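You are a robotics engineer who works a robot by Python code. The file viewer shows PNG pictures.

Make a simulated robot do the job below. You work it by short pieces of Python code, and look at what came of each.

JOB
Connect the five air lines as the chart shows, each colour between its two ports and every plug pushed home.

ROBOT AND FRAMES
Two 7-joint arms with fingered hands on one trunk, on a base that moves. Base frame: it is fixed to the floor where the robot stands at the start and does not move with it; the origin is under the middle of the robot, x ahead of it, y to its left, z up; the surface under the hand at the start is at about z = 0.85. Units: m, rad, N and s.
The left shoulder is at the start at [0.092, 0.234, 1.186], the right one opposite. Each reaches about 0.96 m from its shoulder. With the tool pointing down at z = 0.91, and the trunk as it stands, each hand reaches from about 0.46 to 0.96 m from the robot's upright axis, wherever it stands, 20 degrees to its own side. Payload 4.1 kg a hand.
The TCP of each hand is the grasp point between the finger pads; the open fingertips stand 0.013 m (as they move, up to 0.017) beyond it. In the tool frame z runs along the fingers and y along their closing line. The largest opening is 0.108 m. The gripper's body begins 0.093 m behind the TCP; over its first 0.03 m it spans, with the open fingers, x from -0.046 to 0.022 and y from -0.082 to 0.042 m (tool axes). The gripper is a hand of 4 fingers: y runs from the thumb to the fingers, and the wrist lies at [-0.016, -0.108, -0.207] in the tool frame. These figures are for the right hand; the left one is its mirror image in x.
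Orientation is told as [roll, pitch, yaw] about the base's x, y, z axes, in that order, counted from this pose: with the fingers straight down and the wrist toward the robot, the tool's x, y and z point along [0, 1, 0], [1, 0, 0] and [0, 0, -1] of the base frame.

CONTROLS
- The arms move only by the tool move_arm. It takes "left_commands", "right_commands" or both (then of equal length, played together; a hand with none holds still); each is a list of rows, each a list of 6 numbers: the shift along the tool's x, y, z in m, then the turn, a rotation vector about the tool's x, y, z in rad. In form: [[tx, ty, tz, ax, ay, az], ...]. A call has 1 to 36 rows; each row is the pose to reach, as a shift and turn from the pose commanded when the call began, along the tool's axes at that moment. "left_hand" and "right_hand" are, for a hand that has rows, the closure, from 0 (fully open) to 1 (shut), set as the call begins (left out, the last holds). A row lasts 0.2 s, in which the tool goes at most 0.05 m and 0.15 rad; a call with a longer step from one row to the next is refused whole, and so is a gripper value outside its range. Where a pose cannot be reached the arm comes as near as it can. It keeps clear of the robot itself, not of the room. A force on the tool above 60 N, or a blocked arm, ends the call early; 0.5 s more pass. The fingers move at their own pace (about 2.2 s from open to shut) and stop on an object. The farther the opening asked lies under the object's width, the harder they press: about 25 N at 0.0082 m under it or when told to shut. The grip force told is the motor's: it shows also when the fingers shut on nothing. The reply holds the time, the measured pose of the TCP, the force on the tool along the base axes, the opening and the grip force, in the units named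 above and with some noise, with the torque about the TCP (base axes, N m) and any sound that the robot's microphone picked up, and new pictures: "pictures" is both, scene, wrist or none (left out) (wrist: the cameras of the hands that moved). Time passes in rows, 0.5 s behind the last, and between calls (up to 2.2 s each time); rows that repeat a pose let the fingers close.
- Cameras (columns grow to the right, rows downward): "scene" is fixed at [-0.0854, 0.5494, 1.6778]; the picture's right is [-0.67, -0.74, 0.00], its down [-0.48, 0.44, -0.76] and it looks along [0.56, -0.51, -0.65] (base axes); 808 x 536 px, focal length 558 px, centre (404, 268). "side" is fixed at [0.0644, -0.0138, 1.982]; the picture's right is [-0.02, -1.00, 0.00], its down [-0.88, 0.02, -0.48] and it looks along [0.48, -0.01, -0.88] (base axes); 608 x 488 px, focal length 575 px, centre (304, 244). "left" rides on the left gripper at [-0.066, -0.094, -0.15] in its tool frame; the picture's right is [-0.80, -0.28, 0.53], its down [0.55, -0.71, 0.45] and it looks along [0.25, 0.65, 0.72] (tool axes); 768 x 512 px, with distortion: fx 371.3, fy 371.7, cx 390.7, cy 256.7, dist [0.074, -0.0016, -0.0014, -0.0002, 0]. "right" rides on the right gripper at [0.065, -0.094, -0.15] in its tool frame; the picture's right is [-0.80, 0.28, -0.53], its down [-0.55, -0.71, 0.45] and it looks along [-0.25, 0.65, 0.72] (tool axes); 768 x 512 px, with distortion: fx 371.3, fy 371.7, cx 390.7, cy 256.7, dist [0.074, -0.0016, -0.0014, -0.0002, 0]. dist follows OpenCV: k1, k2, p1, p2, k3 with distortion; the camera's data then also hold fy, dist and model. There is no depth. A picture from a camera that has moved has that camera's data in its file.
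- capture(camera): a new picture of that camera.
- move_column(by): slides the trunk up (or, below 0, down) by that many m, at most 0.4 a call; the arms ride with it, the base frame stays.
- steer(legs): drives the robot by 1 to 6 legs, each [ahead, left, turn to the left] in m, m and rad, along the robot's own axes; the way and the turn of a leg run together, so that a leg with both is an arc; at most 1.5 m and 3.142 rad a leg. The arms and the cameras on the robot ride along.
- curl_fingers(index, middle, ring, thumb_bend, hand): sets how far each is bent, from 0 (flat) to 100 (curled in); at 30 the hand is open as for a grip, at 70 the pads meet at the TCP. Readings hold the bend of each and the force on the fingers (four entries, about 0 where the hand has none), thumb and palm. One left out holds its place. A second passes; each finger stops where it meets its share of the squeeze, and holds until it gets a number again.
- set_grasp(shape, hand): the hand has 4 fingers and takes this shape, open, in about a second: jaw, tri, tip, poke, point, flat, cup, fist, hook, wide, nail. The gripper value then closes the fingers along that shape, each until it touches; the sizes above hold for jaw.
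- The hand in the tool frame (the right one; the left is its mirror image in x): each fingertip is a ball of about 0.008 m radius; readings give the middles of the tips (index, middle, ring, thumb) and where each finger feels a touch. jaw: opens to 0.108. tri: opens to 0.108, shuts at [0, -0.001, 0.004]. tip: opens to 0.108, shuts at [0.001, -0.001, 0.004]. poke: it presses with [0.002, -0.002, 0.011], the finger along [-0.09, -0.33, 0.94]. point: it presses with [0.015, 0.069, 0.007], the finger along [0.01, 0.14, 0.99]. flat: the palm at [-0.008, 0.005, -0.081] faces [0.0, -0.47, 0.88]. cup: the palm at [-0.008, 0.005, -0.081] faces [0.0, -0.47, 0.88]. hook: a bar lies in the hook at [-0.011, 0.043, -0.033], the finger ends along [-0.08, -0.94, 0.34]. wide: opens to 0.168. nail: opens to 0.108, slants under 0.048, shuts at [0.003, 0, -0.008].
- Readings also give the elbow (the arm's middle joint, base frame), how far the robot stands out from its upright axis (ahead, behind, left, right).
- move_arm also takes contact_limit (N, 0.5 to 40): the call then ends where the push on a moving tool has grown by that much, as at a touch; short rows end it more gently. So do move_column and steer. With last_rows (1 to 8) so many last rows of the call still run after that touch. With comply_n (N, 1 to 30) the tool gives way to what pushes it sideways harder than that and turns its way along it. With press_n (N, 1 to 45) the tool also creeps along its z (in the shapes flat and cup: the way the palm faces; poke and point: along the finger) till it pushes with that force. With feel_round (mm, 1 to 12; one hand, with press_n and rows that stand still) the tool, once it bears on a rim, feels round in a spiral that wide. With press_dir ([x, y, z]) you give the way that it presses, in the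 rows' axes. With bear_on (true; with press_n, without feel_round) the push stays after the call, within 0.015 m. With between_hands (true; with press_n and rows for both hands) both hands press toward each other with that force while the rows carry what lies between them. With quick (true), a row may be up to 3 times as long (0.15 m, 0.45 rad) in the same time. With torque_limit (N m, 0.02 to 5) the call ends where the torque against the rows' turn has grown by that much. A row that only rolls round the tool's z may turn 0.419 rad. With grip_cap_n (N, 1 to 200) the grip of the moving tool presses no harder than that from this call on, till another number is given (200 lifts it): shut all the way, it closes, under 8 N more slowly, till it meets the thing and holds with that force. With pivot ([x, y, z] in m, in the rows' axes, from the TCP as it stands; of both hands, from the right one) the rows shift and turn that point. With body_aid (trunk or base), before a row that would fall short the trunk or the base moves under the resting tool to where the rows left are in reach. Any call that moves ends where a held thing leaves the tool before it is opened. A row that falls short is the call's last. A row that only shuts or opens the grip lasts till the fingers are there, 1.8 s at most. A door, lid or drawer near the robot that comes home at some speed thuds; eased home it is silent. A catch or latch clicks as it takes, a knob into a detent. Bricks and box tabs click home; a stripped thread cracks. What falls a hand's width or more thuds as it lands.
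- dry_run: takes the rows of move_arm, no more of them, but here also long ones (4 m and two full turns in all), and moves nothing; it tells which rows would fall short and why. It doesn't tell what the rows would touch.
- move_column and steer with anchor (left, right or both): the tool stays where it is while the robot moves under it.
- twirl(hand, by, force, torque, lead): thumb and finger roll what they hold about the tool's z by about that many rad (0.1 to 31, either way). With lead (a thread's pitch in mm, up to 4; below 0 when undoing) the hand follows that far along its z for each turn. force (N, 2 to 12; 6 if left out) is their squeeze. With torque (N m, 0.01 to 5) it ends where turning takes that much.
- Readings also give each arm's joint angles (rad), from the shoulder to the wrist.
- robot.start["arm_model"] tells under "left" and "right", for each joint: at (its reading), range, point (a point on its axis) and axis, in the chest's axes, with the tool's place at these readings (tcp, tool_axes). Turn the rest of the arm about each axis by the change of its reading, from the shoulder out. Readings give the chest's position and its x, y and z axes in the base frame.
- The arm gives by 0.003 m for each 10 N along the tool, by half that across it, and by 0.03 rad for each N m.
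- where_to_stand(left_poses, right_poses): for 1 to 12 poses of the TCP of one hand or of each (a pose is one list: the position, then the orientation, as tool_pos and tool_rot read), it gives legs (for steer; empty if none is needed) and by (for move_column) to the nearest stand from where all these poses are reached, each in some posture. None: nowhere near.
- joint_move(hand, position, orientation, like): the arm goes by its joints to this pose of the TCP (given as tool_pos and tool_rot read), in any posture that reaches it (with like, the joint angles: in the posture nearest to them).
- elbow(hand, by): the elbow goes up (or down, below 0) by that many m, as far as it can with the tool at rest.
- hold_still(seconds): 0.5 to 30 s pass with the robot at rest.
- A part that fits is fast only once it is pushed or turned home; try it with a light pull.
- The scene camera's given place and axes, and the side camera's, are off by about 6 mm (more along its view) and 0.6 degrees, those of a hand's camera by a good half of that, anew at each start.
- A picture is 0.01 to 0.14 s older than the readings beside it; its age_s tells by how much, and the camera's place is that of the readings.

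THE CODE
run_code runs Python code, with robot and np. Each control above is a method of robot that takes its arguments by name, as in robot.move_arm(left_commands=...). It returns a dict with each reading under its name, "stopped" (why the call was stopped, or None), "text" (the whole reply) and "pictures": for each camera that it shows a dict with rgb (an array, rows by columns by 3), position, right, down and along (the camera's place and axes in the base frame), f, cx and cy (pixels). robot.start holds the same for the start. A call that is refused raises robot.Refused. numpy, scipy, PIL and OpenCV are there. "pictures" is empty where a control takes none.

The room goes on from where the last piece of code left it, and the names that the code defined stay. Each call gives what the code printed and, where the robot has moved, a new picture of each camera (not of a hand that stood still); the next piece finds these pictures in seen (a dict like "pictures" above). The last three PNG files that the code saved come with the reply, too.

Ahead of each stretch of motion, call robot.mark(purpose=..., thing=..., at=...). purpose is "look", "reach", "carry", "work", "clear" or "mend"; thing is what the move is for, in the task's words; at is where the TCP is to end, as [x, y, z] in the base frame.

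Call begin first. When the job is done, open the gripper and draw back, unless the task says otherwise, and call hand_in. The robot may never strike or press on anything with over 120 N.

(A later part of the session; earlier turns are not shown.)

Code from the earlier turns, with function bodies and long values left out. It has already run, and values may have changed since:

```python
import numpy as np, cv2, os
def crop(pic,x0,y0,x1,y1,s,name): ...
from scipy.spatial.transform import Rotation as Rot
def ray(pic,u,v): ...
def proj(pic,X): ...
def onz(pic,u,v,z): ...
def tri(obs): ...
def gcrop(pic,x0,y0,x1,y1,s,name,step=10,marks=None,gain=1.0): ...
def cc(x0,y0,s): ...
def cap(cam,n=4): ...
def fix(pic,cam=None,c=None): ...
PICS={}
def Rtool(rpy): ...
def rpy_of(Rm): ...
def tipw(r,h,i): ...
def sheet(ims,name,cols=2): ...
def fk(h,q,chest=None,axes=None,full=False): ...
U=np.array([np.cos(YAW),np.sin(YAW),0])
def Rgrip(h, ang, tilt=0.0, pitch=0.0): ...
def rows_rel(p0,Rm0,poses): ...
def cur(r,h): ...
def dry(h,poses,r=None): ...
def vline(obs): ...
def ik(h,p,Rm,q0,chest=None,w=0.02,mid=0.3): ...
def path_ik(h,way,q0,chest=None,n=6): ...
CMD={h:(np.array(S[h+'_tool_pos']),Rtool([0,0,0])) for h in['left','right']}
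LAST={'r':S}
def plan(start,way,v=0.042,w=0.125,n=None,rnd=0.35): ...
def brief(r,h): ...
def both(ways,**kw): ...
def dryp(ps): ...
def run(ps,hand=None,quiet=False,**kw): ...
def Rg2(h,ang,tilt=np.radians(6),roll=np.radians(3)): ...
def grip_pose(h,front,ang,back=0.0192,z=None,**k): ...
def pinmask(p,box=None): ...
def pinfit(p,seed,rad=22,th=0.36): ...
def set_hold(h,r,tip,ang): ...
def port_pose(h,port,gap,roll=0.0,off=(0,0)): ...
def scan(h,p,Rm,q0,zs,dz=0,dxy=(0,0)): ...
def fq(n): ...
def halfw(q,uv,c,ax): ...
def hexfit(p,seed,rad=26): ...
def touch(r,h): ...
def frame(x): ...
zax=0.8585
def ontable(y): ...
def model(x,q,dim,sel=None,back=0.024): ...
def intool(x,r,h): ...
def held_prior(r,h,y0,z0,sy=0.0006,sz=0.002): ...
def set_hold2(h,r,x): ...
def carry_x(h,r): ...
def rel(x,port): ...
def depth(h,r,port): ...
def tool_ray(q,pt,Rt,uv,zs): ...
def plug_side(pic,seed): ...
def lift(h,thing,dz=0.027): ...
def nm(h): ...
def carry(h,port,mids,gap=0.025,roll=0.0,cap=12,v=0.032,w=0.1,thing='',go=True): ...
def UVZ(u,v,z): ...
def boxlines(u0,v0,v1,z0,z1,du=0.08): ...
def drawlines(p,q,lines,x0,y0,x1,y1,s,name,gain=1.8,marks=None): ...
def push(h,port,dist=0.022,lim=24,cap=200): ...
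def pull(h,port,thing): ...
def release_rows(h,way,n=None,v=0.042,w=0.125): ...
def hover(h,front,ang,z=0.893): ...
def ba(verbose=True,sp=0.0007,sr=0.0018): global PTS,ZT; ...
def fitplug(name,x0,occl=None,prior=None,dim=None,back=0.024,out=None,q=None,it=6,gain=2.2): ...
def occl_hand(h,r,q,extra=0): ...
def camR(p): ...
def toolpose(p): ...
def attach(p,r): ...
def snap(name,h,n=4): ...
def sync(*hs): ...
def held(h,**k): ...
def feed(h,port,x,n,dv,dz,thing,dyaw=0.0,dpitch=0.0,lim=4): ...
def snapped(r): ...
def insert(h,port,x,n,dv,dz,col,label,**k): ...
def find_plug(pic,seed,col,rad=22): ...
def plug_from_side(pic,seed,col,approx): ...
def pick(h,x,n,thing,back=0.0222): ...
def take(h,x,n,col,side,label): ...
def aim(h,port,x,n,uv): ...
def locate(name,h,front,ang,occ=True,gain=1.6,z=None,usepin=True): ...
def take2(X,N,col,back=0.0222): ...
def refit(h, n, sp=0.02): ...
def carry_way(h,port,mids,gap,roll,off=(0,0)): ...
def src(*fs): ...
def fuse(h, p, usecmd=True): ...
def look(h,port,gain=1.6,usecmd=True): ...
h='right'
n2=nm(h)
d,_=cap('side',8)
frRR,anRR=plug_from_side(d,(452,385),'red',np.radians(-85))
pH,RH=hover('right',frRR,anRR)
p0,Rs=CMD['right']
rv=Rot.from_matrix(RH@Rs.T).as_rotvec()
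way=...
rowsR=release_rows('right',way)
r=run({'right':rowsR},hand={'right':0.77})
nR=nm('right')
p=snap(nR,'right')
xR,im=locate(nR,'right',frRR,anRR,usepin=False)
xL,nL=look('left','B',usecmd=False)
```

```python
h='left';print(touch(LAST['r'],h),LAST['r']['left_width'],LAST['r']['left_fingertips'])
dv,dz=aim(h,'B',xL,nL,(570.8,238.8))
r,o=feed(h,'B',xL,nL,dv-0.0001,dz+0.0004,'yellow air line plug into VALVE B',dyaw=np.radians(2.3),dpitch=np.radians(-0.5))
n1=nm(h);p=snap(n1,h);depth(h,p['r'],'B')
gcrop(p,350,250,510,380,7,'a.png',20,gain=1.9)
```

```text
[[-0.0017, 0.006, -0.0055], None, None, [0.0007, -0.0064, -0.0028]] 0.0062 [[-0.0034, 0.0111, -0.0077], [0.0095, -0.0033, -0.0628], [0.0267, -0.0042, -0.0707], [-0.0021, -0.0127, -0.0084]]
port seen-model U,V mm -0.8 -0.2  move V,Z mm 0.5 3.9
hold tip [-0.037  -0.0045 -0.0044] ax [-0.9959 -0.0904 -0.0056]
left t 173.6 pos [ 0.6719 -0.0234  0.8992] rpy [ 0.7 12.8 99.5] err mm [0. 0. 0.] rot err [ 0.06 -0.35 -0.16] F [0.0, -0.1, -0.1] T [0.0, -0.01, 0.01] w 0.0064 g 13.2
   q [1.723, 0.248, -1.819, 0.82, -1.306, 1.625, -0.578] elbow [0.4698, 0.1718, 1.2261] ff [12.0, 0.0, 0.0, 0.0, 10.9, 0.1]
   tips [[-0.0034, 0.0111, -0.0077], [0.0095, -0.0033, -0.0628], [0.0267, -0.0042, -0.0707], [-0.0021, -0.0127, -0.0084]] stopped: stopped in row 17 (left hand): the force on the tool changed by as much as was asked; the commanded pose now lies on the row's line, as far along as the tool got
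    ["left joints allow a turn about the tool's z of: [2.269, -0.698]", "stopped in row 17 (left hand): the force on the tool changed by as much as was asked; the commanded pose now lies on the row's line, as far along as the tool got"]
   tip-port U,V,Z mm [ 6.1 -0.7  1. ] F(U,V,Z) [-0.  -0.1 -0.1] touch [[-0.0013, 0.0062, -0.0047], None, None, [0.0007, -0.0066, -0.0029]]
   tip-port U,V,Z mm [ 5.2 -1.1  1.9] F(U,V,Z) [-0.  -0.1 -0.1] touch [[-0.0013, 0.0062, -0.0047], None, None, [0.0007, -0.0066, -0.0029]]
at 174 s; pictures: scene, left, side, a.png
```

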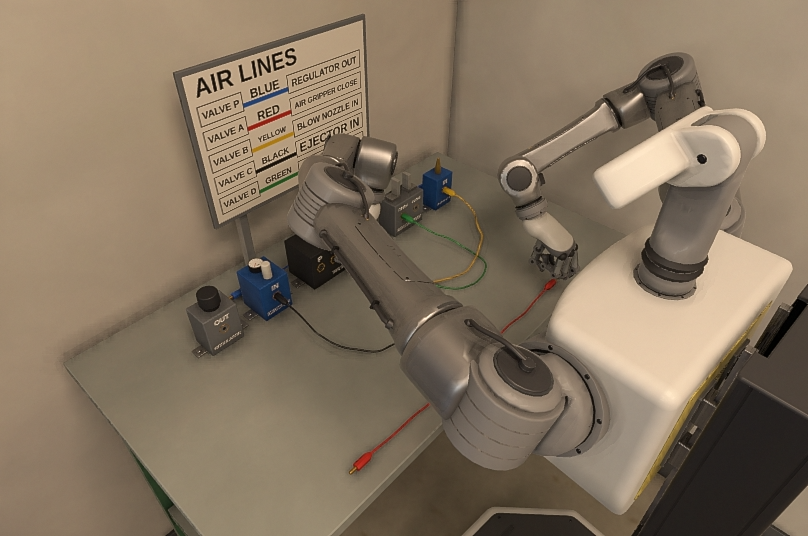

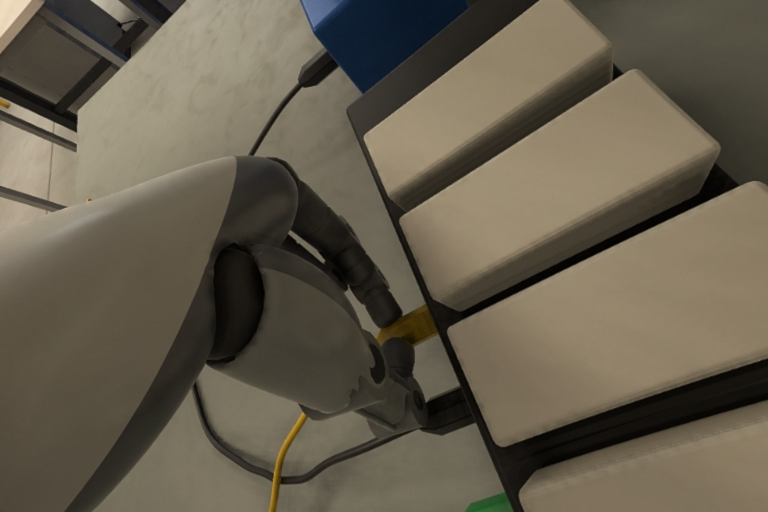

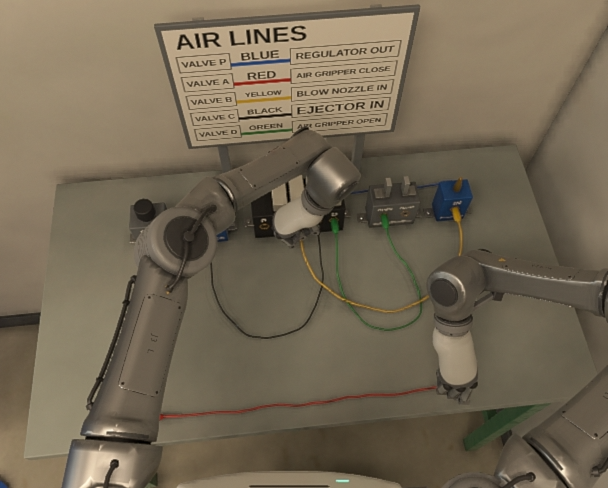

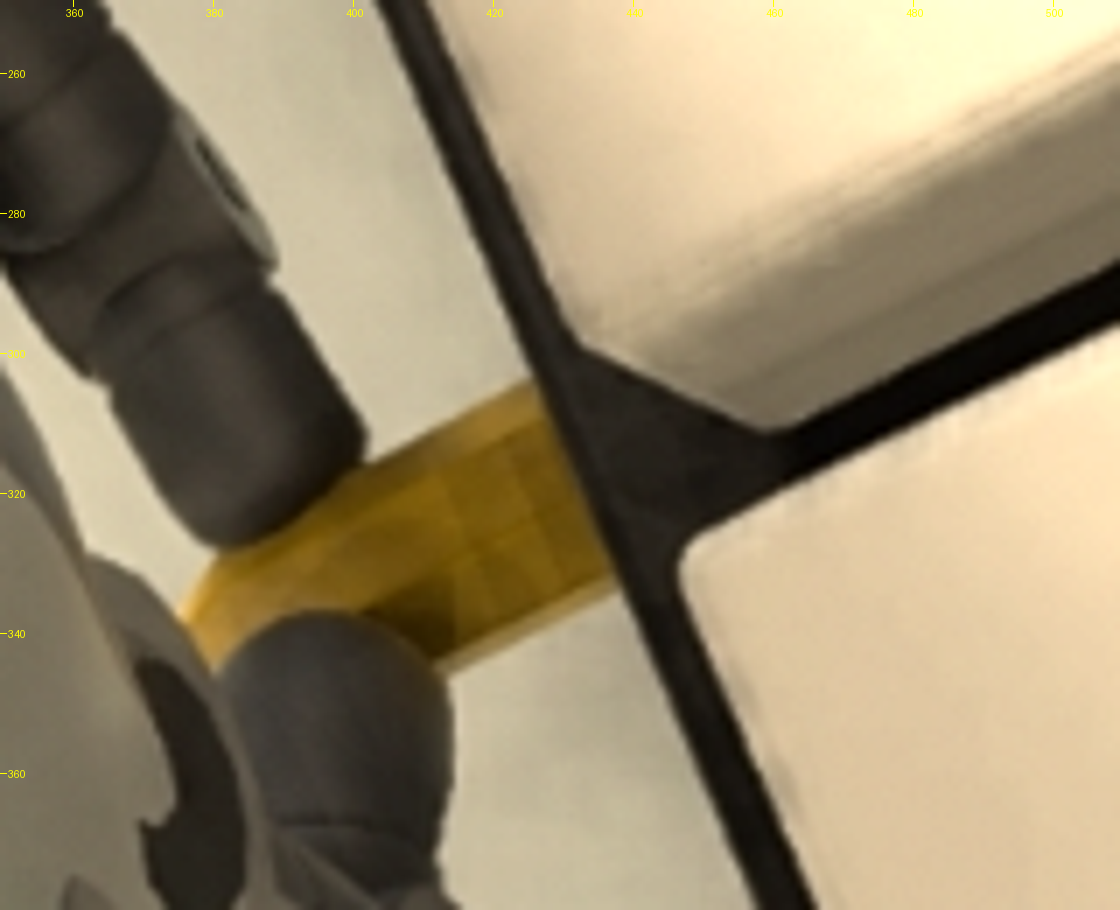

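```python
h='left'
robot.mark(purpose='work',thing='push the yellow plug home in VALVE B',at=(CMD[h][0]+U*0.009).tolist())
r,o=push(h,'B',dist=0.018);print([l for l in r['text'].split('\n') if 'heard' in l])
if snapped(r): r=pull(h,'B','the yellow plug in VALVE B');print('SNAPPED')
n2=nm(h);p=snap(n2,h);gcrop(p,350,250,510,380,7,'a.png',20,gain=1.9)
```

```text
left t 176.1 pos [ 0.6817 -0.0243  0.8992] rpy [ 1.1 12.7 99.7] err mm [-7.7 -2.2 -0.5] rot err [0.11 0.42 0.16] F [-16.3, 1.9, 0.6] T [-0.05, -0.11, 0.01] w 0.0051 g 25.1
   q [1.71, 0.213, -1.824, 0.719, -1.304, 1.644, -0.646] elbow [0.4675, 0.1568, 1.2162] ff [26.5, 0.0, 0.1, 0.0, 21.4, 0.0]
   tips [[-0.0034, 0.0111, -0.0077], [0.0095, -0.0033, -0.0628], [0.0267, -0.0042, -0.0707], [-0.0021, -0.0127, -0.0084]] stopped: None
    ["left joints allow a turn about the tool's z of: [2.269, -0.524]", 'heard: snap']
   tip-port U,V,Z mm [15.8 -2.3  0.7] F(U,V,Z) [-16.1   3.3   0.6] touch [[-0.0009, 0.0062, -0.004], None, None, [0.0014, -0.007, -0.0021]]
['heard: snap']
   tip-port U,V,Z mm [16.8 -0.3  1.6] F(U,V,Z) [ 4.5 -0.4  1.8] touch [[-0.0003, 0.0062, -0.0028], None, None, [0.0008, -0.006, -0.0018]]
None []
SNAPPED
at 177 s; pictures: scene, left, side, a.png
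```

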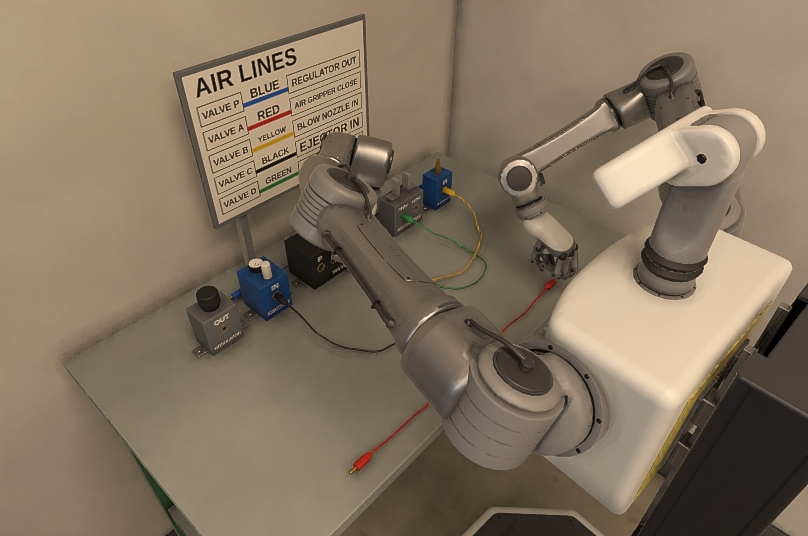

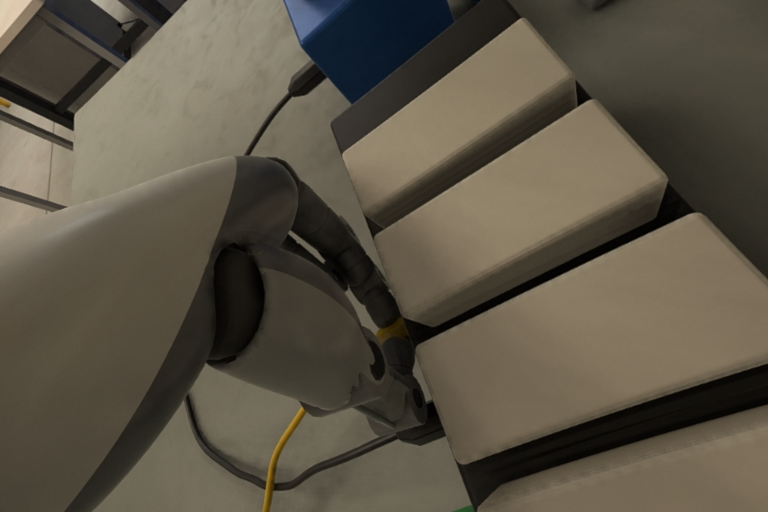

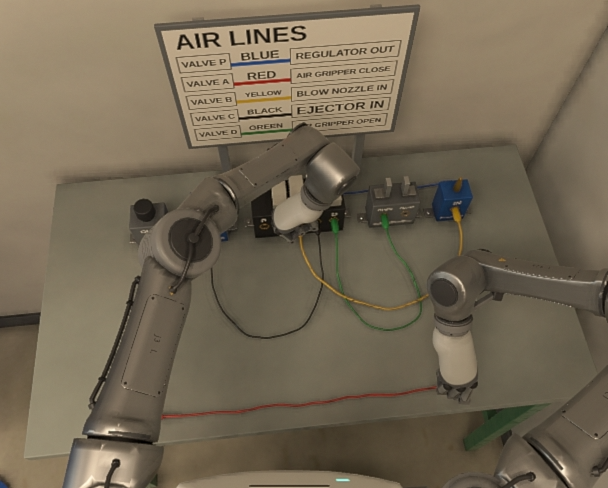

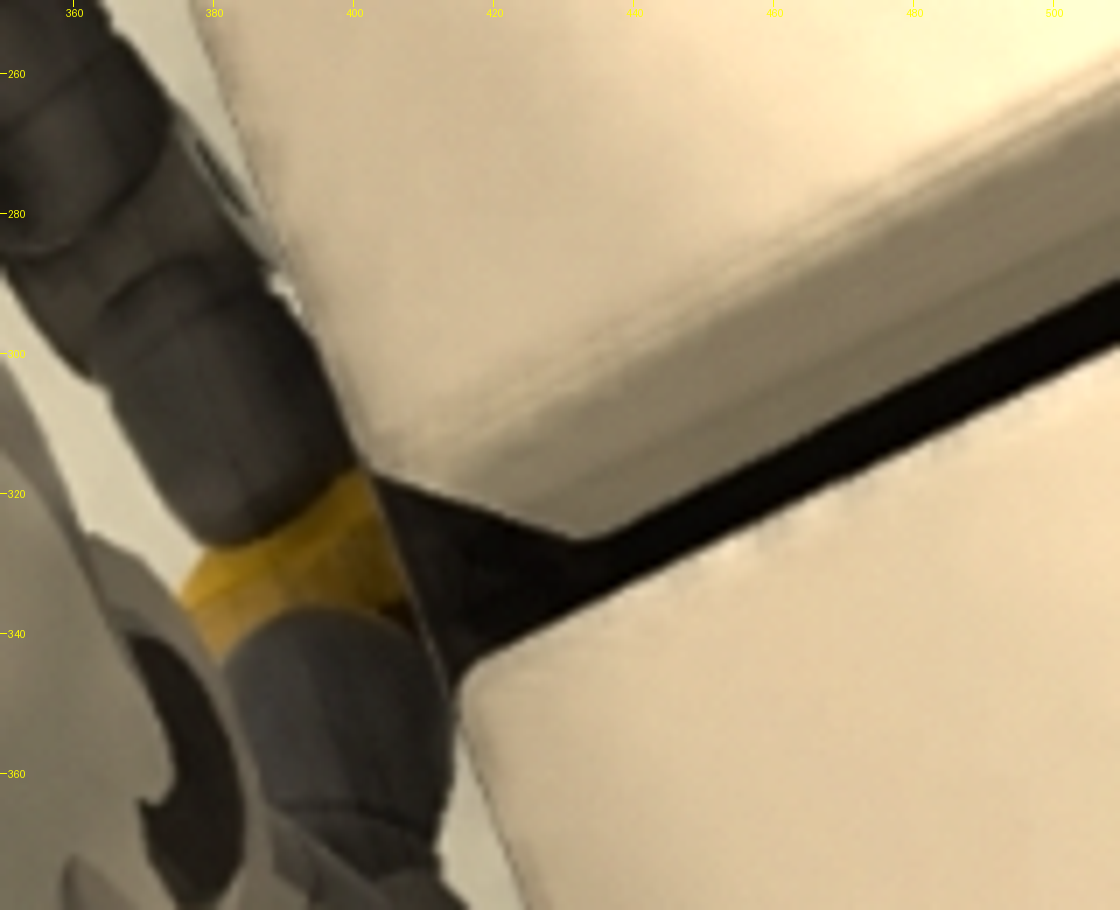

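```python
s,_=cap('scene',8);PICS['scene5']=s
frRL,anRL=plug_from_side(s,(362,460),'red',np.radians(95))
frRL2,anRL2=plug_from_side(PICS['side1'],(152,418),'red',np.radians(95))
pHL,RHL=hover('left',(frRL+frRL2)/2,(anRL+anRL2)/2)
p0,Rs=CMD['left'];rv=Rot.from_matrix(RHL@Rs.T).as_rotvec();print(np.degrees(rv),pHL)
way=[(np.array([0.63,-0.005,0.96]),Rot.from_rotvec(rv*0.1).as_matrix()@Rs),(np.r_[pHL[:2]+[0.05,-0.035],0.945],Rot.from_rotvec(rv*0.88).as_matrix()@Rs),(pHL,RHL)]
rowsL=release_rows('left',way);print(len(rowsL),dryp({'left':rowsL}))
```

```text
red front [0.3044 0.2778 0.8585] dir 96.1
red front [0.31   0.2449 0.8585] dir 82.1
[ 9.7028 10.0376 79.3614] [0.3068 0.2391 0.893 ]
18 every row is in reach
left fingertips at the last pose, as now bent (base frame): [[0.293, 0.241, 0.901], [0.307, 0.229, 0.957], [0.309, 0.211, 0.965], [0.316, 0.24, 0.902]]
at 177 s; pictures: scene, side
```

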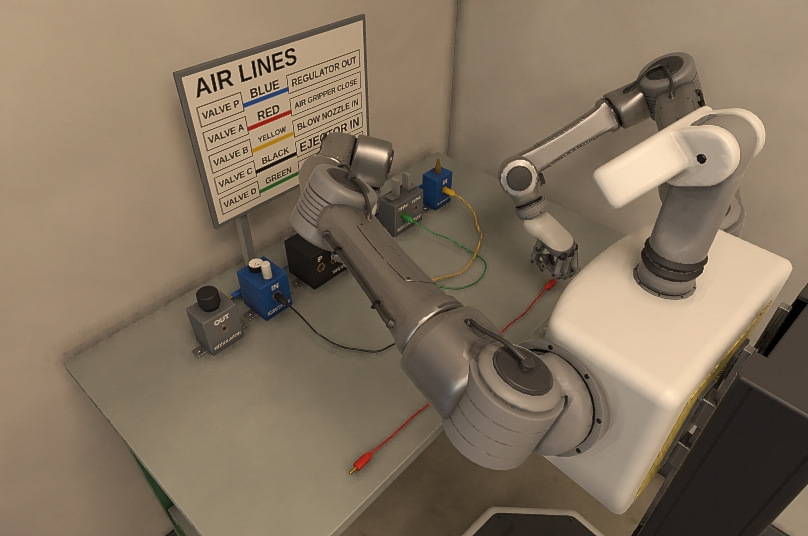

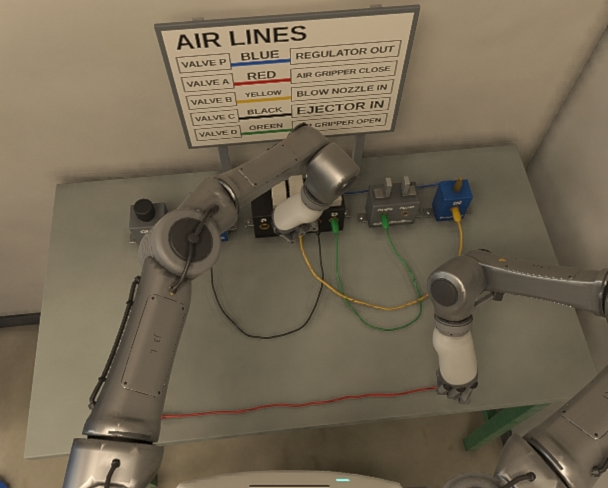

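```python
frRL=np.array([0.3035,0.278,zax]);anRL=np.radians(95.5)
pHL,RHL=hover('left',frRL,anRL)
p0,Rs=CMD['left'];rv=Rot.from_matrix(RHL@Rs.T).as_rotvec()
way=[(np.array([0.63,-0.005,0.96]),Rot.from_rotvec(rv*0.1).as_matrix()@Rs),(np.r_[pHL[:2]+[0.05,-0.035],0.945],Rot.from_rotvec(rv*0.88).as_matrix()@Rs),(pHL,RHL)]
rowsL=release_rows('left',way);txt=dryp({'left':rowsL});print(len(rowsL),txt)
if 'every row' in txt:
    robot.mark(purpose='reach',thing='red air line, left plug',at=pHL.tolist())
    r=run({'left':rowsL},hand={'left':0.77})
    nL=nm('left');p=snap(nL,'left');fuse('left',p)
    xL,im=locate(nL,'left',frRL,anRL,usepin=False)
    nR=nm('right');p=snap(nR,'right');fuse('right',p)
    xR,im2=locate(nR,'right',xR[:3],xR[3],usepin=False);sheet([im,im2],'a.png')
    d,_=cap('side',8);gcrop(d,240,190,480,260,6,'b.png',20,gain=1.8)
```

```text
19 every row is in reach
left fingertips at the last pose, as now bent (base frame): [[0.292, 0.257, 0.901], [0.307, 0.246, 0.957], [0.311, 0.229, 0.965], [0.315, 0.258, 0.902]]
left t 181.9 pos [0.3034 0.2557 0.8947] rpy [   0.1   -0.1 -174.2] err mm [-2.2 -0.2  1.7] rot err [-0.13  0.1   0.32] F [0.2, -0.4, 0.2] T [-0.02, -0.01, 0.0] w 0.0257 g 0.0
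   q [1.562, 1.293, -1.988, 2.203, -1.058, 1.229, 0.984] elbow [0.3243, 0.5301, 1.2658] ff [0.0, 0.1, 0.0, 0.0, 0.0, 0.0]
   tips [[-0.0017, 0.0202, -0.0079], [0.0091, -0.0039, -0.0513], [0.027, -0.0083, -0.0593], [-0.0003, -0.0214, -0.0087]] stopped: None
    ["left joints allow a turn about the tool's z of: [1.745, -1.745]"]
poses mm [[-0.2, -0.2, 0.9], [-1.0, -0.0, 0.4], [1.2, 0.2, -1.3]]
L56 front [0.3053 0.2794 0.8585] yaw/pitch/roll [94.8 -0.  -1.7] sd [0.1 0.1 0.1] [0.3 0.2 1. ] n 117 rms 0.52
in tool (array([-0.0235, -0.0034,  0.0357]), array([-0.9998, -0.0184, -0.0015]))
poses mm [[0.4, 0.5, -0.4], [0.7, 0.7, -0.1], [-1.1, -1.2, 0.6]]
R57 front [ 0.3564 -0.3284  0.8585] yaw/pitch/roll [-85.2  -0.    1.7] sd [0.1 0.1 0.1] [0.3 0.2 1. ] n 119 rms 0.5
in tool (array([0.0253, 0.0012, 0.0339]), array([ 1.    , -0.001 ,  0.0012]))
at 182 s; pictures: scene, left, side, a.png, b.png
```

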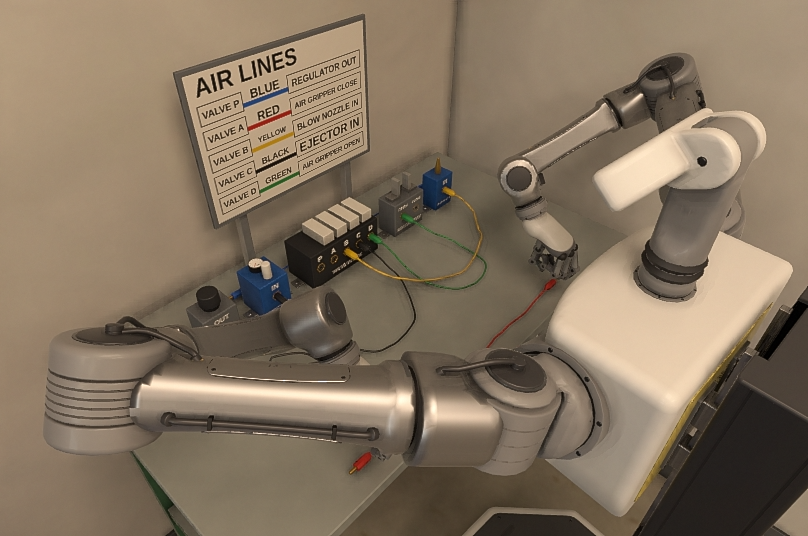

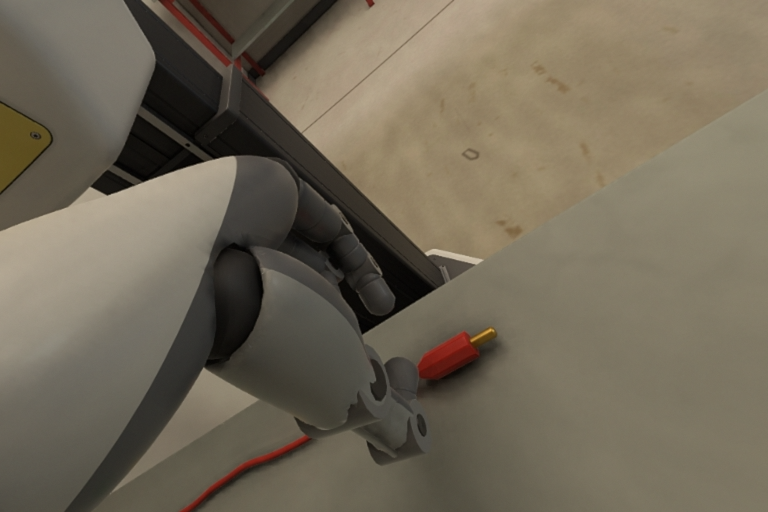

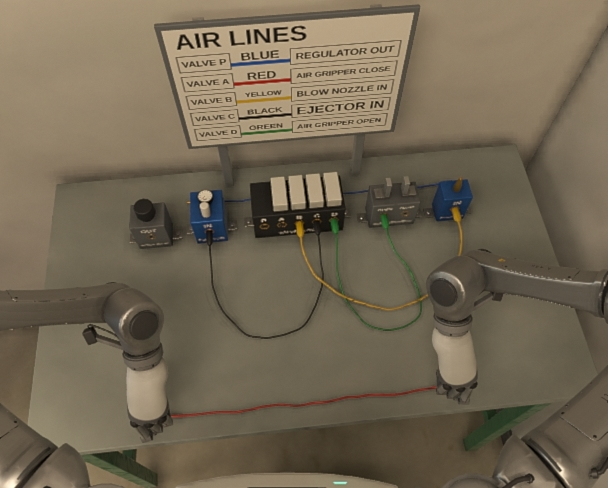

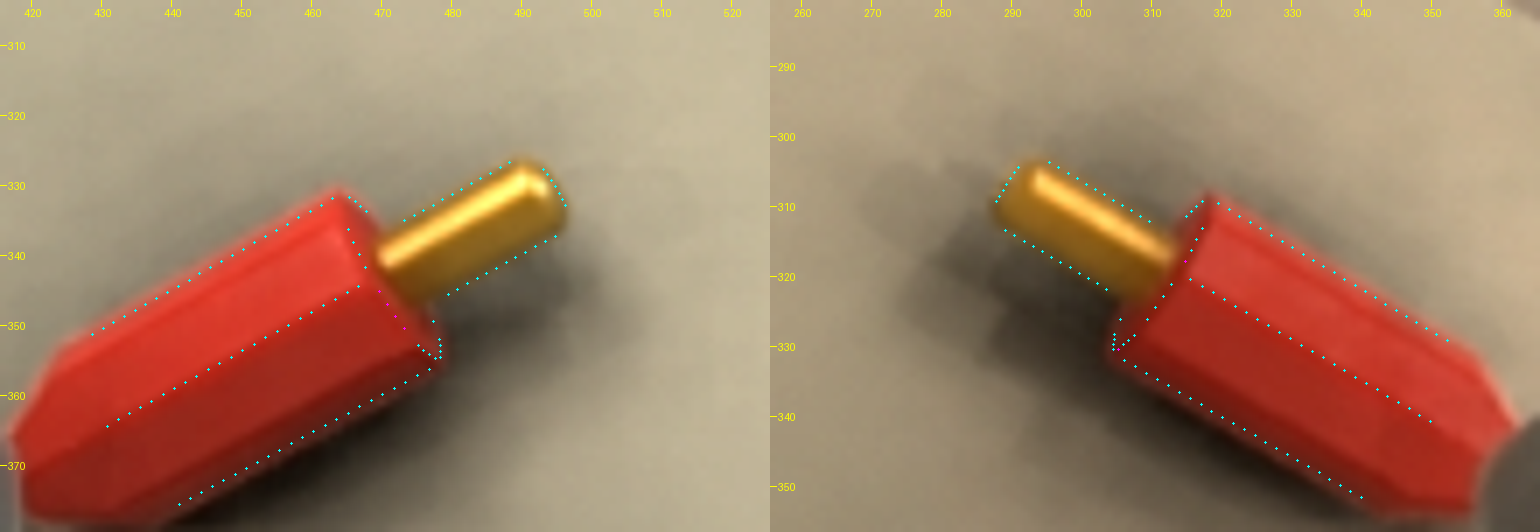

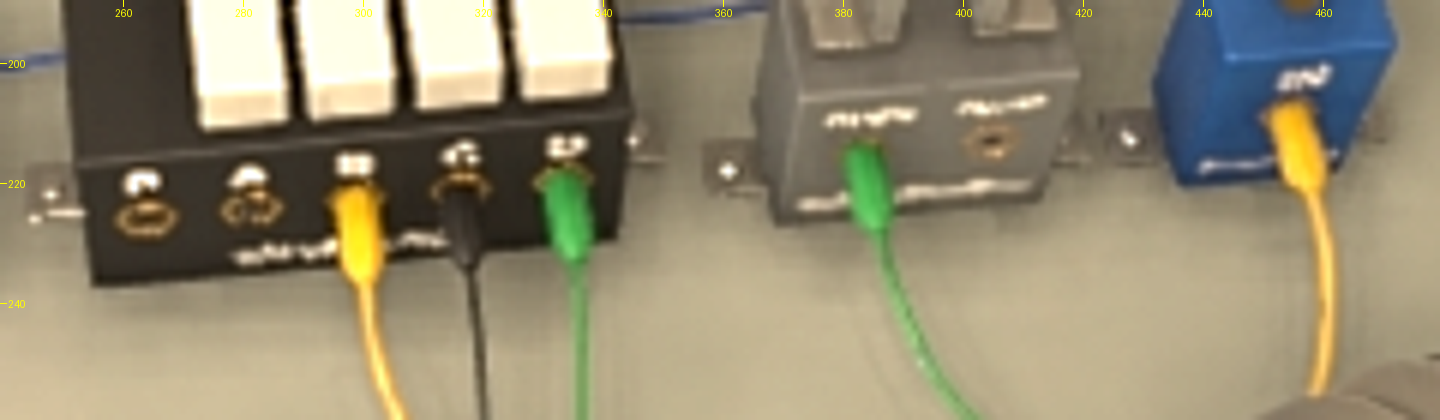

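```python
XH=take2({'left':xL,'right':xR},{'left':nL,'right':nR},'red',back=0.0218)
```

```text
left t 184.7 pos [0.3044 0.2559 0.8501] rpy [  -0.1   -0.3 -175.3] err mm [0. 0. 0.] rot err [ 0.09  0.35 -0.04] F [-0.2, -0.2, 1.0] T [0.02, 0.01, -0.02] w 0.0263 g 0.0
   q [1.478, 1.229, -2.005, 2.147, -1.122, 1.176, 0.963] elbow [0.3425, 0.5205, 1.2362] ff [1.3, 0.1, 0.0, 0.1, 0.0, 0.0]
   tips [[-0.0017, 0.0202, -0.0079], [0.0091, -0.0039, -0.0513], [0.027, -0.0083, -0.0593], [-0.0003, -0.0214, -0.0087]] stopped: stopped in row 9 (left hand): the force on the tool changed by as much as was asked; the commanded pose now lies on the row's line, as far along as the tool got
    ["left joints allow a turn about the tool's z of: [1.92, -1.745]", "right joints allow a turn about the tool's z of: [2.094, -1.92]", "stopped in row 9 (left hand): the force on the tool changed by as much as was asked; the commanded pose now lies on the row's line, as far along as the tool got"]
right t 184.7 pos [ 0.3545 -0.3058  0.8526] rpy [   0.1    0.2 -175.2] err mm [0. 0. 0.] rot err [-0.04 -0.23 -0.04] F [0.4, 0.6, -0.4] T [-0.01, 0.02, -0.01] w 0.0242 g 0.1
   q [1.421, 1.279, -1.892, 2.002, -1.175, 1.393, 0.716] elbow [0.3221, -0.5346, 1.2331] ff [0.0, 0.0, 0.0, 0.0, 0.0, 0.0]
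   tips [[0.002, 0.02, -0.0076], [-0.0098, -0.0047, -0.0506], [-0.0269, -0.008, -0.06], [-0.0003, -0.0198, -0.0097]] stopped: stopped in row 9 (left hand): the force on the tool changed by as much as was asked; the commanded pose now lies on the row's line, as far along as the tool got
    ["left joints allow a turn about the tool's z of: [1.92, -1.745]", "right joints allow a turn about the tool's z of: [2.094, -1.92]", "stopped in row 9 (left hand): the force on the tool changed by as much as was asked; the commanded pose now lies on the row's line, as far along as the tool got"]
left t 187.2 pos [0.3053 0.2571 0.8492] rpy [  -0.1   -0.3 -175.3] err mm [0. 0. 0.] rot err [ 0.09  0.35 -0.04] F [-0.2, 0.6, 3.0] T [0.04, 0.0, -0.03] w 0.0128 g 4.7
   q [1.477, 1.227, -2.005, 2.145, -1.124, 1.175, 0.963] elbow [0.3415, 0.5198, 1.235] ff [5.8, 0.0, 0.0, 0.1, 3.6, 0.0]
   tips [[-0.0028, 0.0125, -0.0078], [0.0088, -0.0039, -0.0624], [0.0268, -0.0063, -0.0698], [-0.0006, -0.0148, -0.0094]] stopped: None
    ["left joints allow a turn about the tool's z of: [1.92, -1.745]", "right joints allow a turn about the tool's z of: [2.094, -1.92]"]
right t 187.2 pos [ 0.354  -0.3073  0.8507] rpy [   0.1    0.2 -175.2] err mm [0. 0. 0.] rot err [-0.04 -0.23 -0.04] F [0.4, 0.4, 2.8] T [0.01, 0.03, -0.01] w 0.0096 g 4.4
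   q [1.417, 1.278, -1.892, 1.998, -1.176, 1.391, 0.716] elbow [0.3264, -0.536, 1.2306] ff [4.7, 0.0, 0.0, 0.0, 5.7, 0.0]
   tips [[0.0031, 0.0128, -0.0085], [-0.0092, -0.0027, -0.061], [-0.0273, -0.0053, -0.0687], [0.0011, -0.0135, -0.0081]] stopped: None
    ["left joints allow a turn about the tool's z of: [1.92, -1.745]", "right joints allow a turn about the tool's z of: [2.094, -1.92]"]
[[-0.0042, 0.007, -0.006], None, None, [-0.001, -0.0081, -0.0091]]
[[0.0035, 0.0075, -0.007], None, None, [0.0008, -0.006, -0.0089]]
left t 189.1 pos [0.3053 0.256  0.8766] rpy [   0.    -0.3 -175.3] err mm [ 0.  -1.1  0.4] rot err [-0.11 -0.01  0.  ] F [0.0, -0.7, -0.4] T [-0.01, 0.01, 0.0] w 0.0124 g 5.3
   q [1.518, 1.265, -1.983, 2.18, -1.091, 1.218, 0.974] elbow [0.3336, 0.5244, 1.2519] ff [3.4, 0.0, 0.1, 0.0, 3.3, 0.0]
   tips [[-0.0028, 0.0125, -0.0078], [0.0088, -0.0039, -0.0624], [0.0268, -0.0063, -0.0698], [-0.0006, -0.0148, -0.0094]] stopped: None
    ["left joints allow a turn about the tool's z of: [1.745, -1.745]", "right joints allow a turn about the tool's z of: [2.094, -1.92]"]
right t 189.1 pos [ 0.3552 -0.3079  0.876 ] rpy [   0.1    0.1 -175.2] err mm [ 1.2 -0.6 -1.7] rot err [-0.01  0.11  0.  ] F [-0.4, 0.5, -0.6] T [0.01, -0.02, -0.01] w 0.0093 g 4.8
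   q [1.454, 1.312, -1.871, 2.026, -1.148, 1.435, 0.721] elbow [0.3167, -0.5407, 1.2441] ff [4.5, 0.0, 0.0, 0.0, 4.6, 0.1]
   tips [[0.0031, 0.0128, -0.0085], [-0.0092, -0.0027, -0.061], [-0.0273, -0.0053, -0.0687], [0.0011, -0.0135, -0.0081]] stopped: None
    ["left joints allow a turn about the tool's z of: [1.745, -1.745]", "right joints allow a turn about the tool's z of: [2.094, -1.92]"]
[[-0.0027, 0.0064, -0.0076], None, None, [-0.0009, -0.0073, -0.0097]]
L58 front [0.3058 0.2794 0.8856] yaw/pitch/roll [92.7  0.4 -3. ] sd [0.6 0.3 0.9] [0.7 0.9 1.2] n 112 rms 0.63 z0 -0.0086
in tool (array([-0.0236, -0.0033, -0.0099]), array([-0.9993, -0.0357, -0.0085]), array([-0.002 , -0.0025, -0.0097]), np.float64(0.021615582630603137))
hold tip [-0.0376 -0.0038 -0.01  ] ax [-0.9993 -0.0357 -0.0085]
[[0.0032, 0.0079, -0.0083], None, None, [0.0029, -0.0061, -0.0079]]
R59 front [ 0.3573 -0.3284  0.8846] yaw/pitch/roll [-84.9  -0.2   2.6] sd [0.4 0.1 0.6] [0.7 0.8 1.2] n 97 rms 0.52 z0 -0.0081
in tool (array([ 0.022 , -0.0016, -0.008 ]), array([ 1.    , -0.006 ,  0.0042]), array([ 0.002 , -0.0015, -0.0081]), np.float64(0.01998116177854821))
hold tip [ 0.036  -0.0017 -0.008 ] ax [ 1.     -0.006   0.0042]
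at 189 s; pictures: scene, right, left, side, a.png
```

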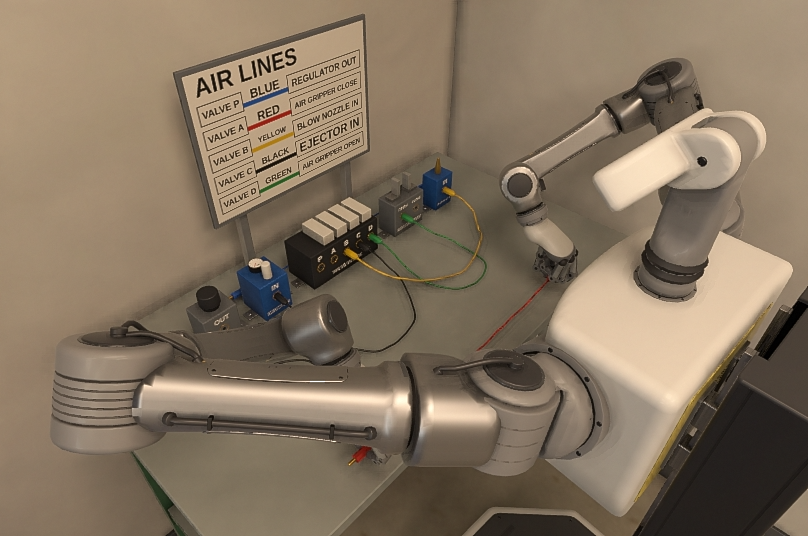

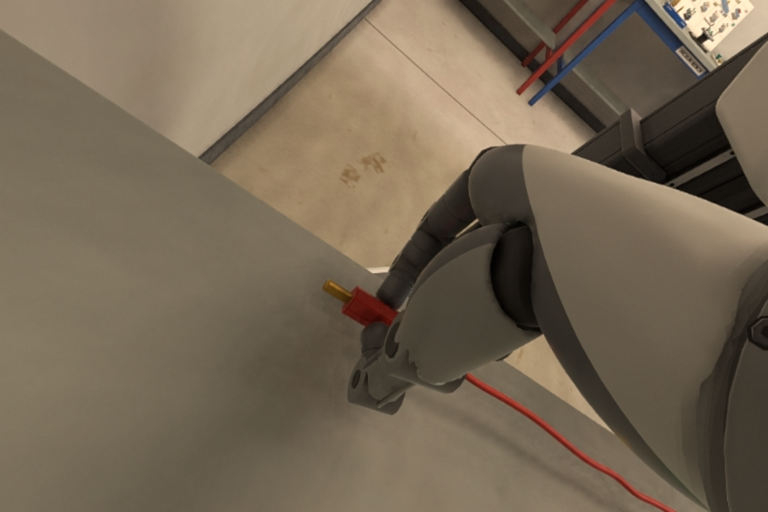

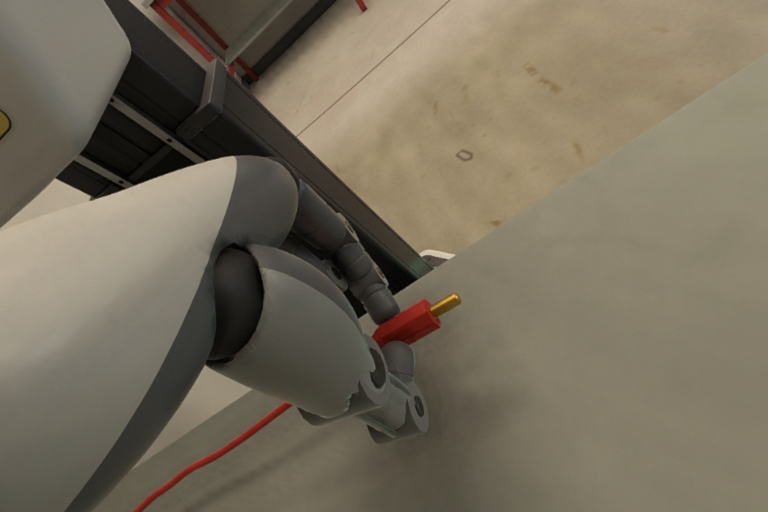

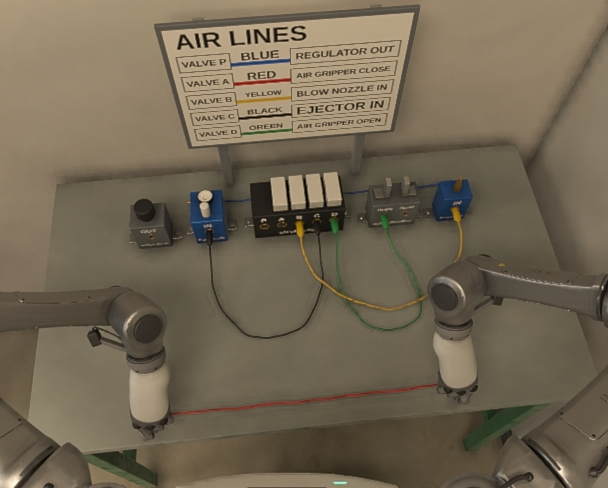

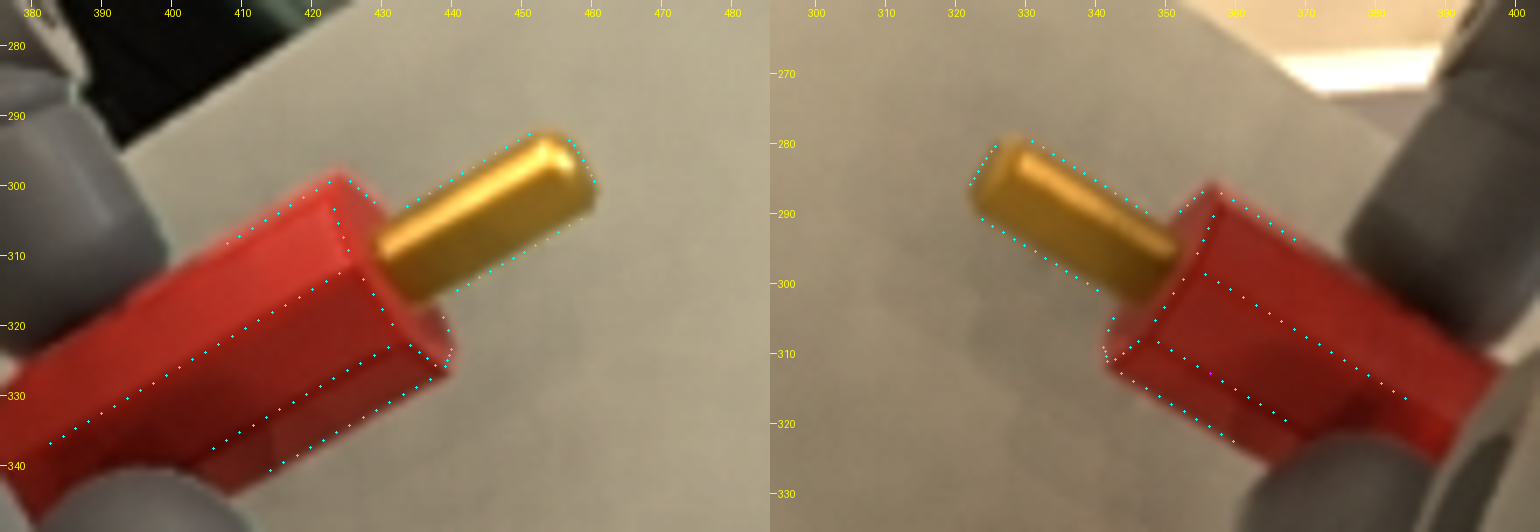

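```python
sync('left','right')
wR=carry_way('right','CLOSE',[(0.43,-0.285,0.935,0.42),(0.585,-0.265,0.945,0.93)],0.045,0.23)
wL=carry_way('left','A',[(0.385,0.2,0.935,0.42),(0.555,0.04,0.945,0.93)],0.05,-0.23)
ps=both({'left':wL,'right':wR},v=0.032,w=0.1);print(len(ps['left']))
print(dryp(ps))
fR,fL=ps['right'][-1],ps['left'][-1]
ps2={'right':ps['right']+[(fR[0]+U*0.035,fR[1]),(fR[0]+U*0.066,fR[1])],'left':ps['left']+[fL,fL]};print(dryp(ps2))
ps2={'right':ps['right']+[fR,fR],'left':ps['left']+[(fL[0]+U*0.035,fL[1]),(fL[0]+U*0.071,fL[1])]};print(dryp(ps2))
for (pl,Rl),(pr,Rr) in zip(ps['left'],ps['right']):
    a=pl+Rl@np.array([0.012,0,-0.008]);b=pr+Rr@np.array([-0.012,0,-0.008])
    wl=pl+Rl@np.array([0.016,-0.108,-0.207]);wr=pr+Rr@np.array([-0.016,-0.108,-0.207])
    print(pl.round(3),pr.round(3),round(np.linalg.norm(a-b),3),round(np.linalg.norm(wl-wr),3))
```

```text
19
every row is in reach
left fingertips at the last pose, as now bent (base frame): [[0.613, 0.023, 0.898], [0.602, 0.02, 0.955], [0.584, 0.017, 0.963], [0.614, -0.002, 0.905]]
right fingertips at the last pose, as now bent (base frame): [[0.646, -0.273, 0.899], [0.634, -0.271, 0.954], [0.616, -0.271, 0.963], [0.642, -0.249, 0.906]]
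every row is in reach
left fingertips at the last pose, as now bent (base frame): [[0.613, 0.023, 0.898], [0.602, 0.02, 0.955], [0.584, 0.017, 0.963], [0.614, -0.002, 0.905]]
right fingertips at the last pose, as now bent (base frame): [[0.712, -0.268, 0.899], [0.699, -0.265, 0.954], [0.681, -0.266, 0.963], [0.708, -0.243, 0.906]]
every row is in reach
left fingertips at the last pose, as now bent (base frame): [[0.683, 0.029, 0.899], [0.672, 0.026, 0.955], [0.655, 0.023, 0.964], [0.684, 0.004, 0.906]]
right fingertips at the last pose, as now bent (base frame): [[0.646, -0.273, 0.899], [0.634, -0.271, 0.954], [0.616, -0.271, 0.963], [0.642, -0.249, 0.906]]
[0.31  0.252 0.88 ] [ 0.359 -0.306  0.88 ] 0.537 0.522
[0.319 0.246 0.887] [ 0.368 -0.303  0.887] 0.528 0.5
[0.331 0.237 0.896] [ 0.379 -0.3    0.895] 0.516 0.474
[0.343 0.229 0.904] [ 0.39  -0.297  0.904] 0.506 0.449
[0.355 0.221 0.913] [ 0.401 -0.293  0.913] 0.495 0.425
[0.368 0.211 0.921] [ 0.413 -0.29   0.921] 0.484 0.401
[0.383 0.2   0.928] [ 0.426 -0.287  0.928] 0.47 0.377
[0.399 0.185 0.933] [ 0.441 -0.284  0.933] 0.455 0.352
[0.418 0.169 0.936] [ 0.458 -0.282  0.936] 0.437 0.326
[0.438 0.15  0.938] [ 0.476 -0.279  0.938] 0.418 0.3
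[0.459 0.13  0.939] [ 0.495 -0.277  0.939] 0.397 0.275
[0.48  0.11  0.941] [ 0.514 -0.274  0.94 ] 0.377 0.251
[0.501 0.09  0.942] [ 0.533 -0.272  0.942] 0.357 0.229
[0.522 0.071 0.943] [ 0.551 -0.269  0.943] 0.337 0.209
[0.544 0.051 0.944] [ 0.57  -0.267  0.944] 0.318 0.191
[0.565 0.035 0.935] [ 0.591 -0.264  0.938] 0.302 0.177
[0.586 0.024 0.917] [ 0.614 -0.262  0.92 ] 0.289 0.167
[0.604 0.014 0.901] [ 0.632 -0.26   0.903] 0.279 0.158
[0.612 0.01  0.893] [ 0.642 -0.259  0.895] 0.274 0.154
at 189 s; pictures: scene, side
```

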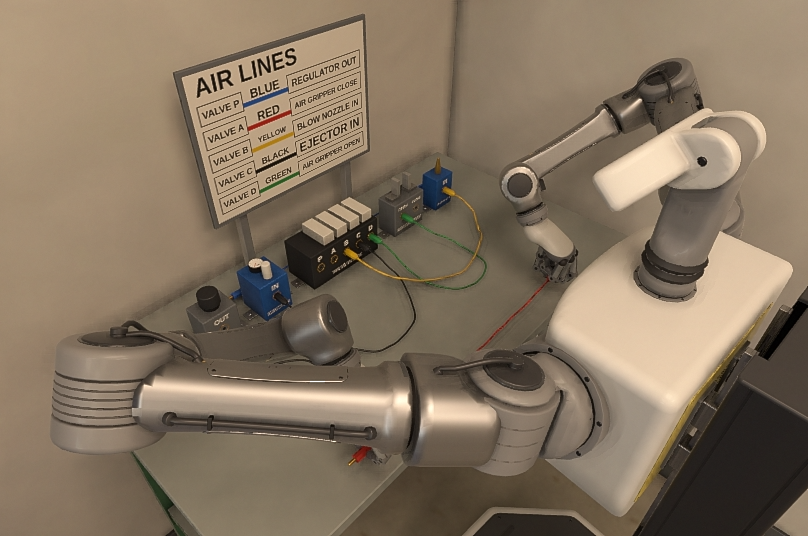

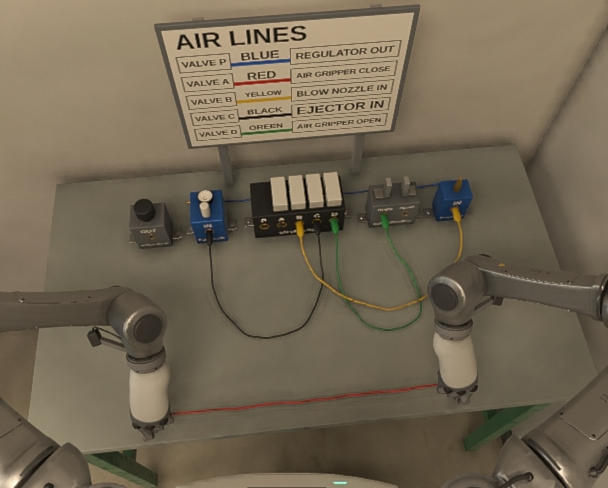

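```python
robot.mark(purpose='carry',thing='red air line to AIR GRIPPER CLOSE and VALVE A',at=fR[0].tolist())
r=run(ps,hand={'left':1.0,'right':1.0},grip_cap_n=12);print(touch(r,'left'),touch(r,'right'))
xL,nL=look('left','A');os.replace('a.png','b.png')
xR,nR=look('right','CLOSE')
```

```text
left t 194.1 pos [0.6107 0.0108 0.8927] rpy [ 0.5 12.7 96.8] err mm [-1.5  0.9 -0.4] rot err [ 0.48 -0.38 -0.1 ] F [0.0, 0.5, 0.3] T [0.02, -0.01, 0.0] w 0.0093 g 12.0
   q [1.709, 0.424, -1.756, 1.227, -1.396, 1.588, -0.382] elbow [0.4735, 0.2309, 1.242] ff [10.4, 0.0, 0.1, 0.0, 10.5, 0.0]
   tips [[-0.0032, 0.0108, -0.0077], [0.0091, -0.0035, -0.0648], [0.0271, -0.0046, -0.0698], [-0.0014, -0.0129, -0.0082]] stopped: None
    ["left joints allow a turn about the tool's z of: [4.712, -6.283]", "right joints allow a turn about the tool's z of: [4.538, -1.571]"]
right t 194.1 pos [ 0.6424 -0.2598  0.8935] rpy [  0.   13.1 -85.4] err mm [ 0.7 -0.5 -1.3] rot err [-0.13  0.14  0.09] F [0.2, 0.4, 0.5] T [-0.01, 0.01, 0.03] w 0.0087 g 11.9
   q [1.578, 0.955, -1.716, 1.463, -1.658, 1.492, -0.826] elbow [0.4132, -0.4352, 1.2487] ff [11.1, 0.0, 0.0, 0.1, 10.9, 0.0]
   tips [[0.0028, 0.0128, -0.0072], [-0.0092, -0.0022, -0.0626], [-0.0265, -0.0041, -0.0705], [0.0022, -0.0117, -0.0089]] stopped: None
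    ["left joints allow a turn about the tool's z of: [4.712, -6.283]", "right joints allow a turn about the tool's z of: [4.538, -1.571]"]
[[-0.0026, 0.0074, -0.008], None, None, [-0.002, -0.0063, -0.009]] [[0.0033, 0.0078, -0.0085], None, None, [0.0009, -0.0057, -0.0089]]
poses mm [[-0.8, 0.6, -0.3], [-0.4, 0.2, -0.1], [1.1, -0.7, 0.3]]
L60 front [0.6348 0.0127 0.9026] yaw/pitch/roll [  5.1   2.7 -11.8] sd [0.2 0.2 0.7] [0.5 1.2 1.2] n 89 rms 0.39 z0 -0.0085
in tool (array([-0.0237, -0.0029, -0.0096]), array([-0.998 , -0.0393, -0.0492]), array([-0.002 , -0.002 , -0.0085]), np.float64(0.021734421970646012))
tip-port U,V,Z mm [-51.1   1.1   0.2] yaw err 0.3 pitch 2.7
port predicted [574.5394 232.1153]
poses mm [[0.9, 0.3, 0.3], [-0.1, -0.4, -0.8], [-0.8, 0.1, 0.5]]
R61 front [ 0.6645 -0.2581  0.9029] yaw/pitch/roll [ 5.5  2.7 15.4] sd [0.2 0.3 0.9] [0.7 1.3 1.2] n 86 rms 0.5 z0 -0.0087
in tool (array([ 0.0221, -0.0015, -0.0085]), array([ 0.9987, -0.0279, -0.0429]), array([ 0.002 , -0.0009, -0.0076]), np.float64(0.020090559713103414))
tip-port U,V,Z mm [-44.1  -0.2   0.5] yaw err 0.7 pitch 2.7
port predicted [234.3939 227.8507]
at 194 s; pictures: scene, right, left, side, b.png, a.png
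```

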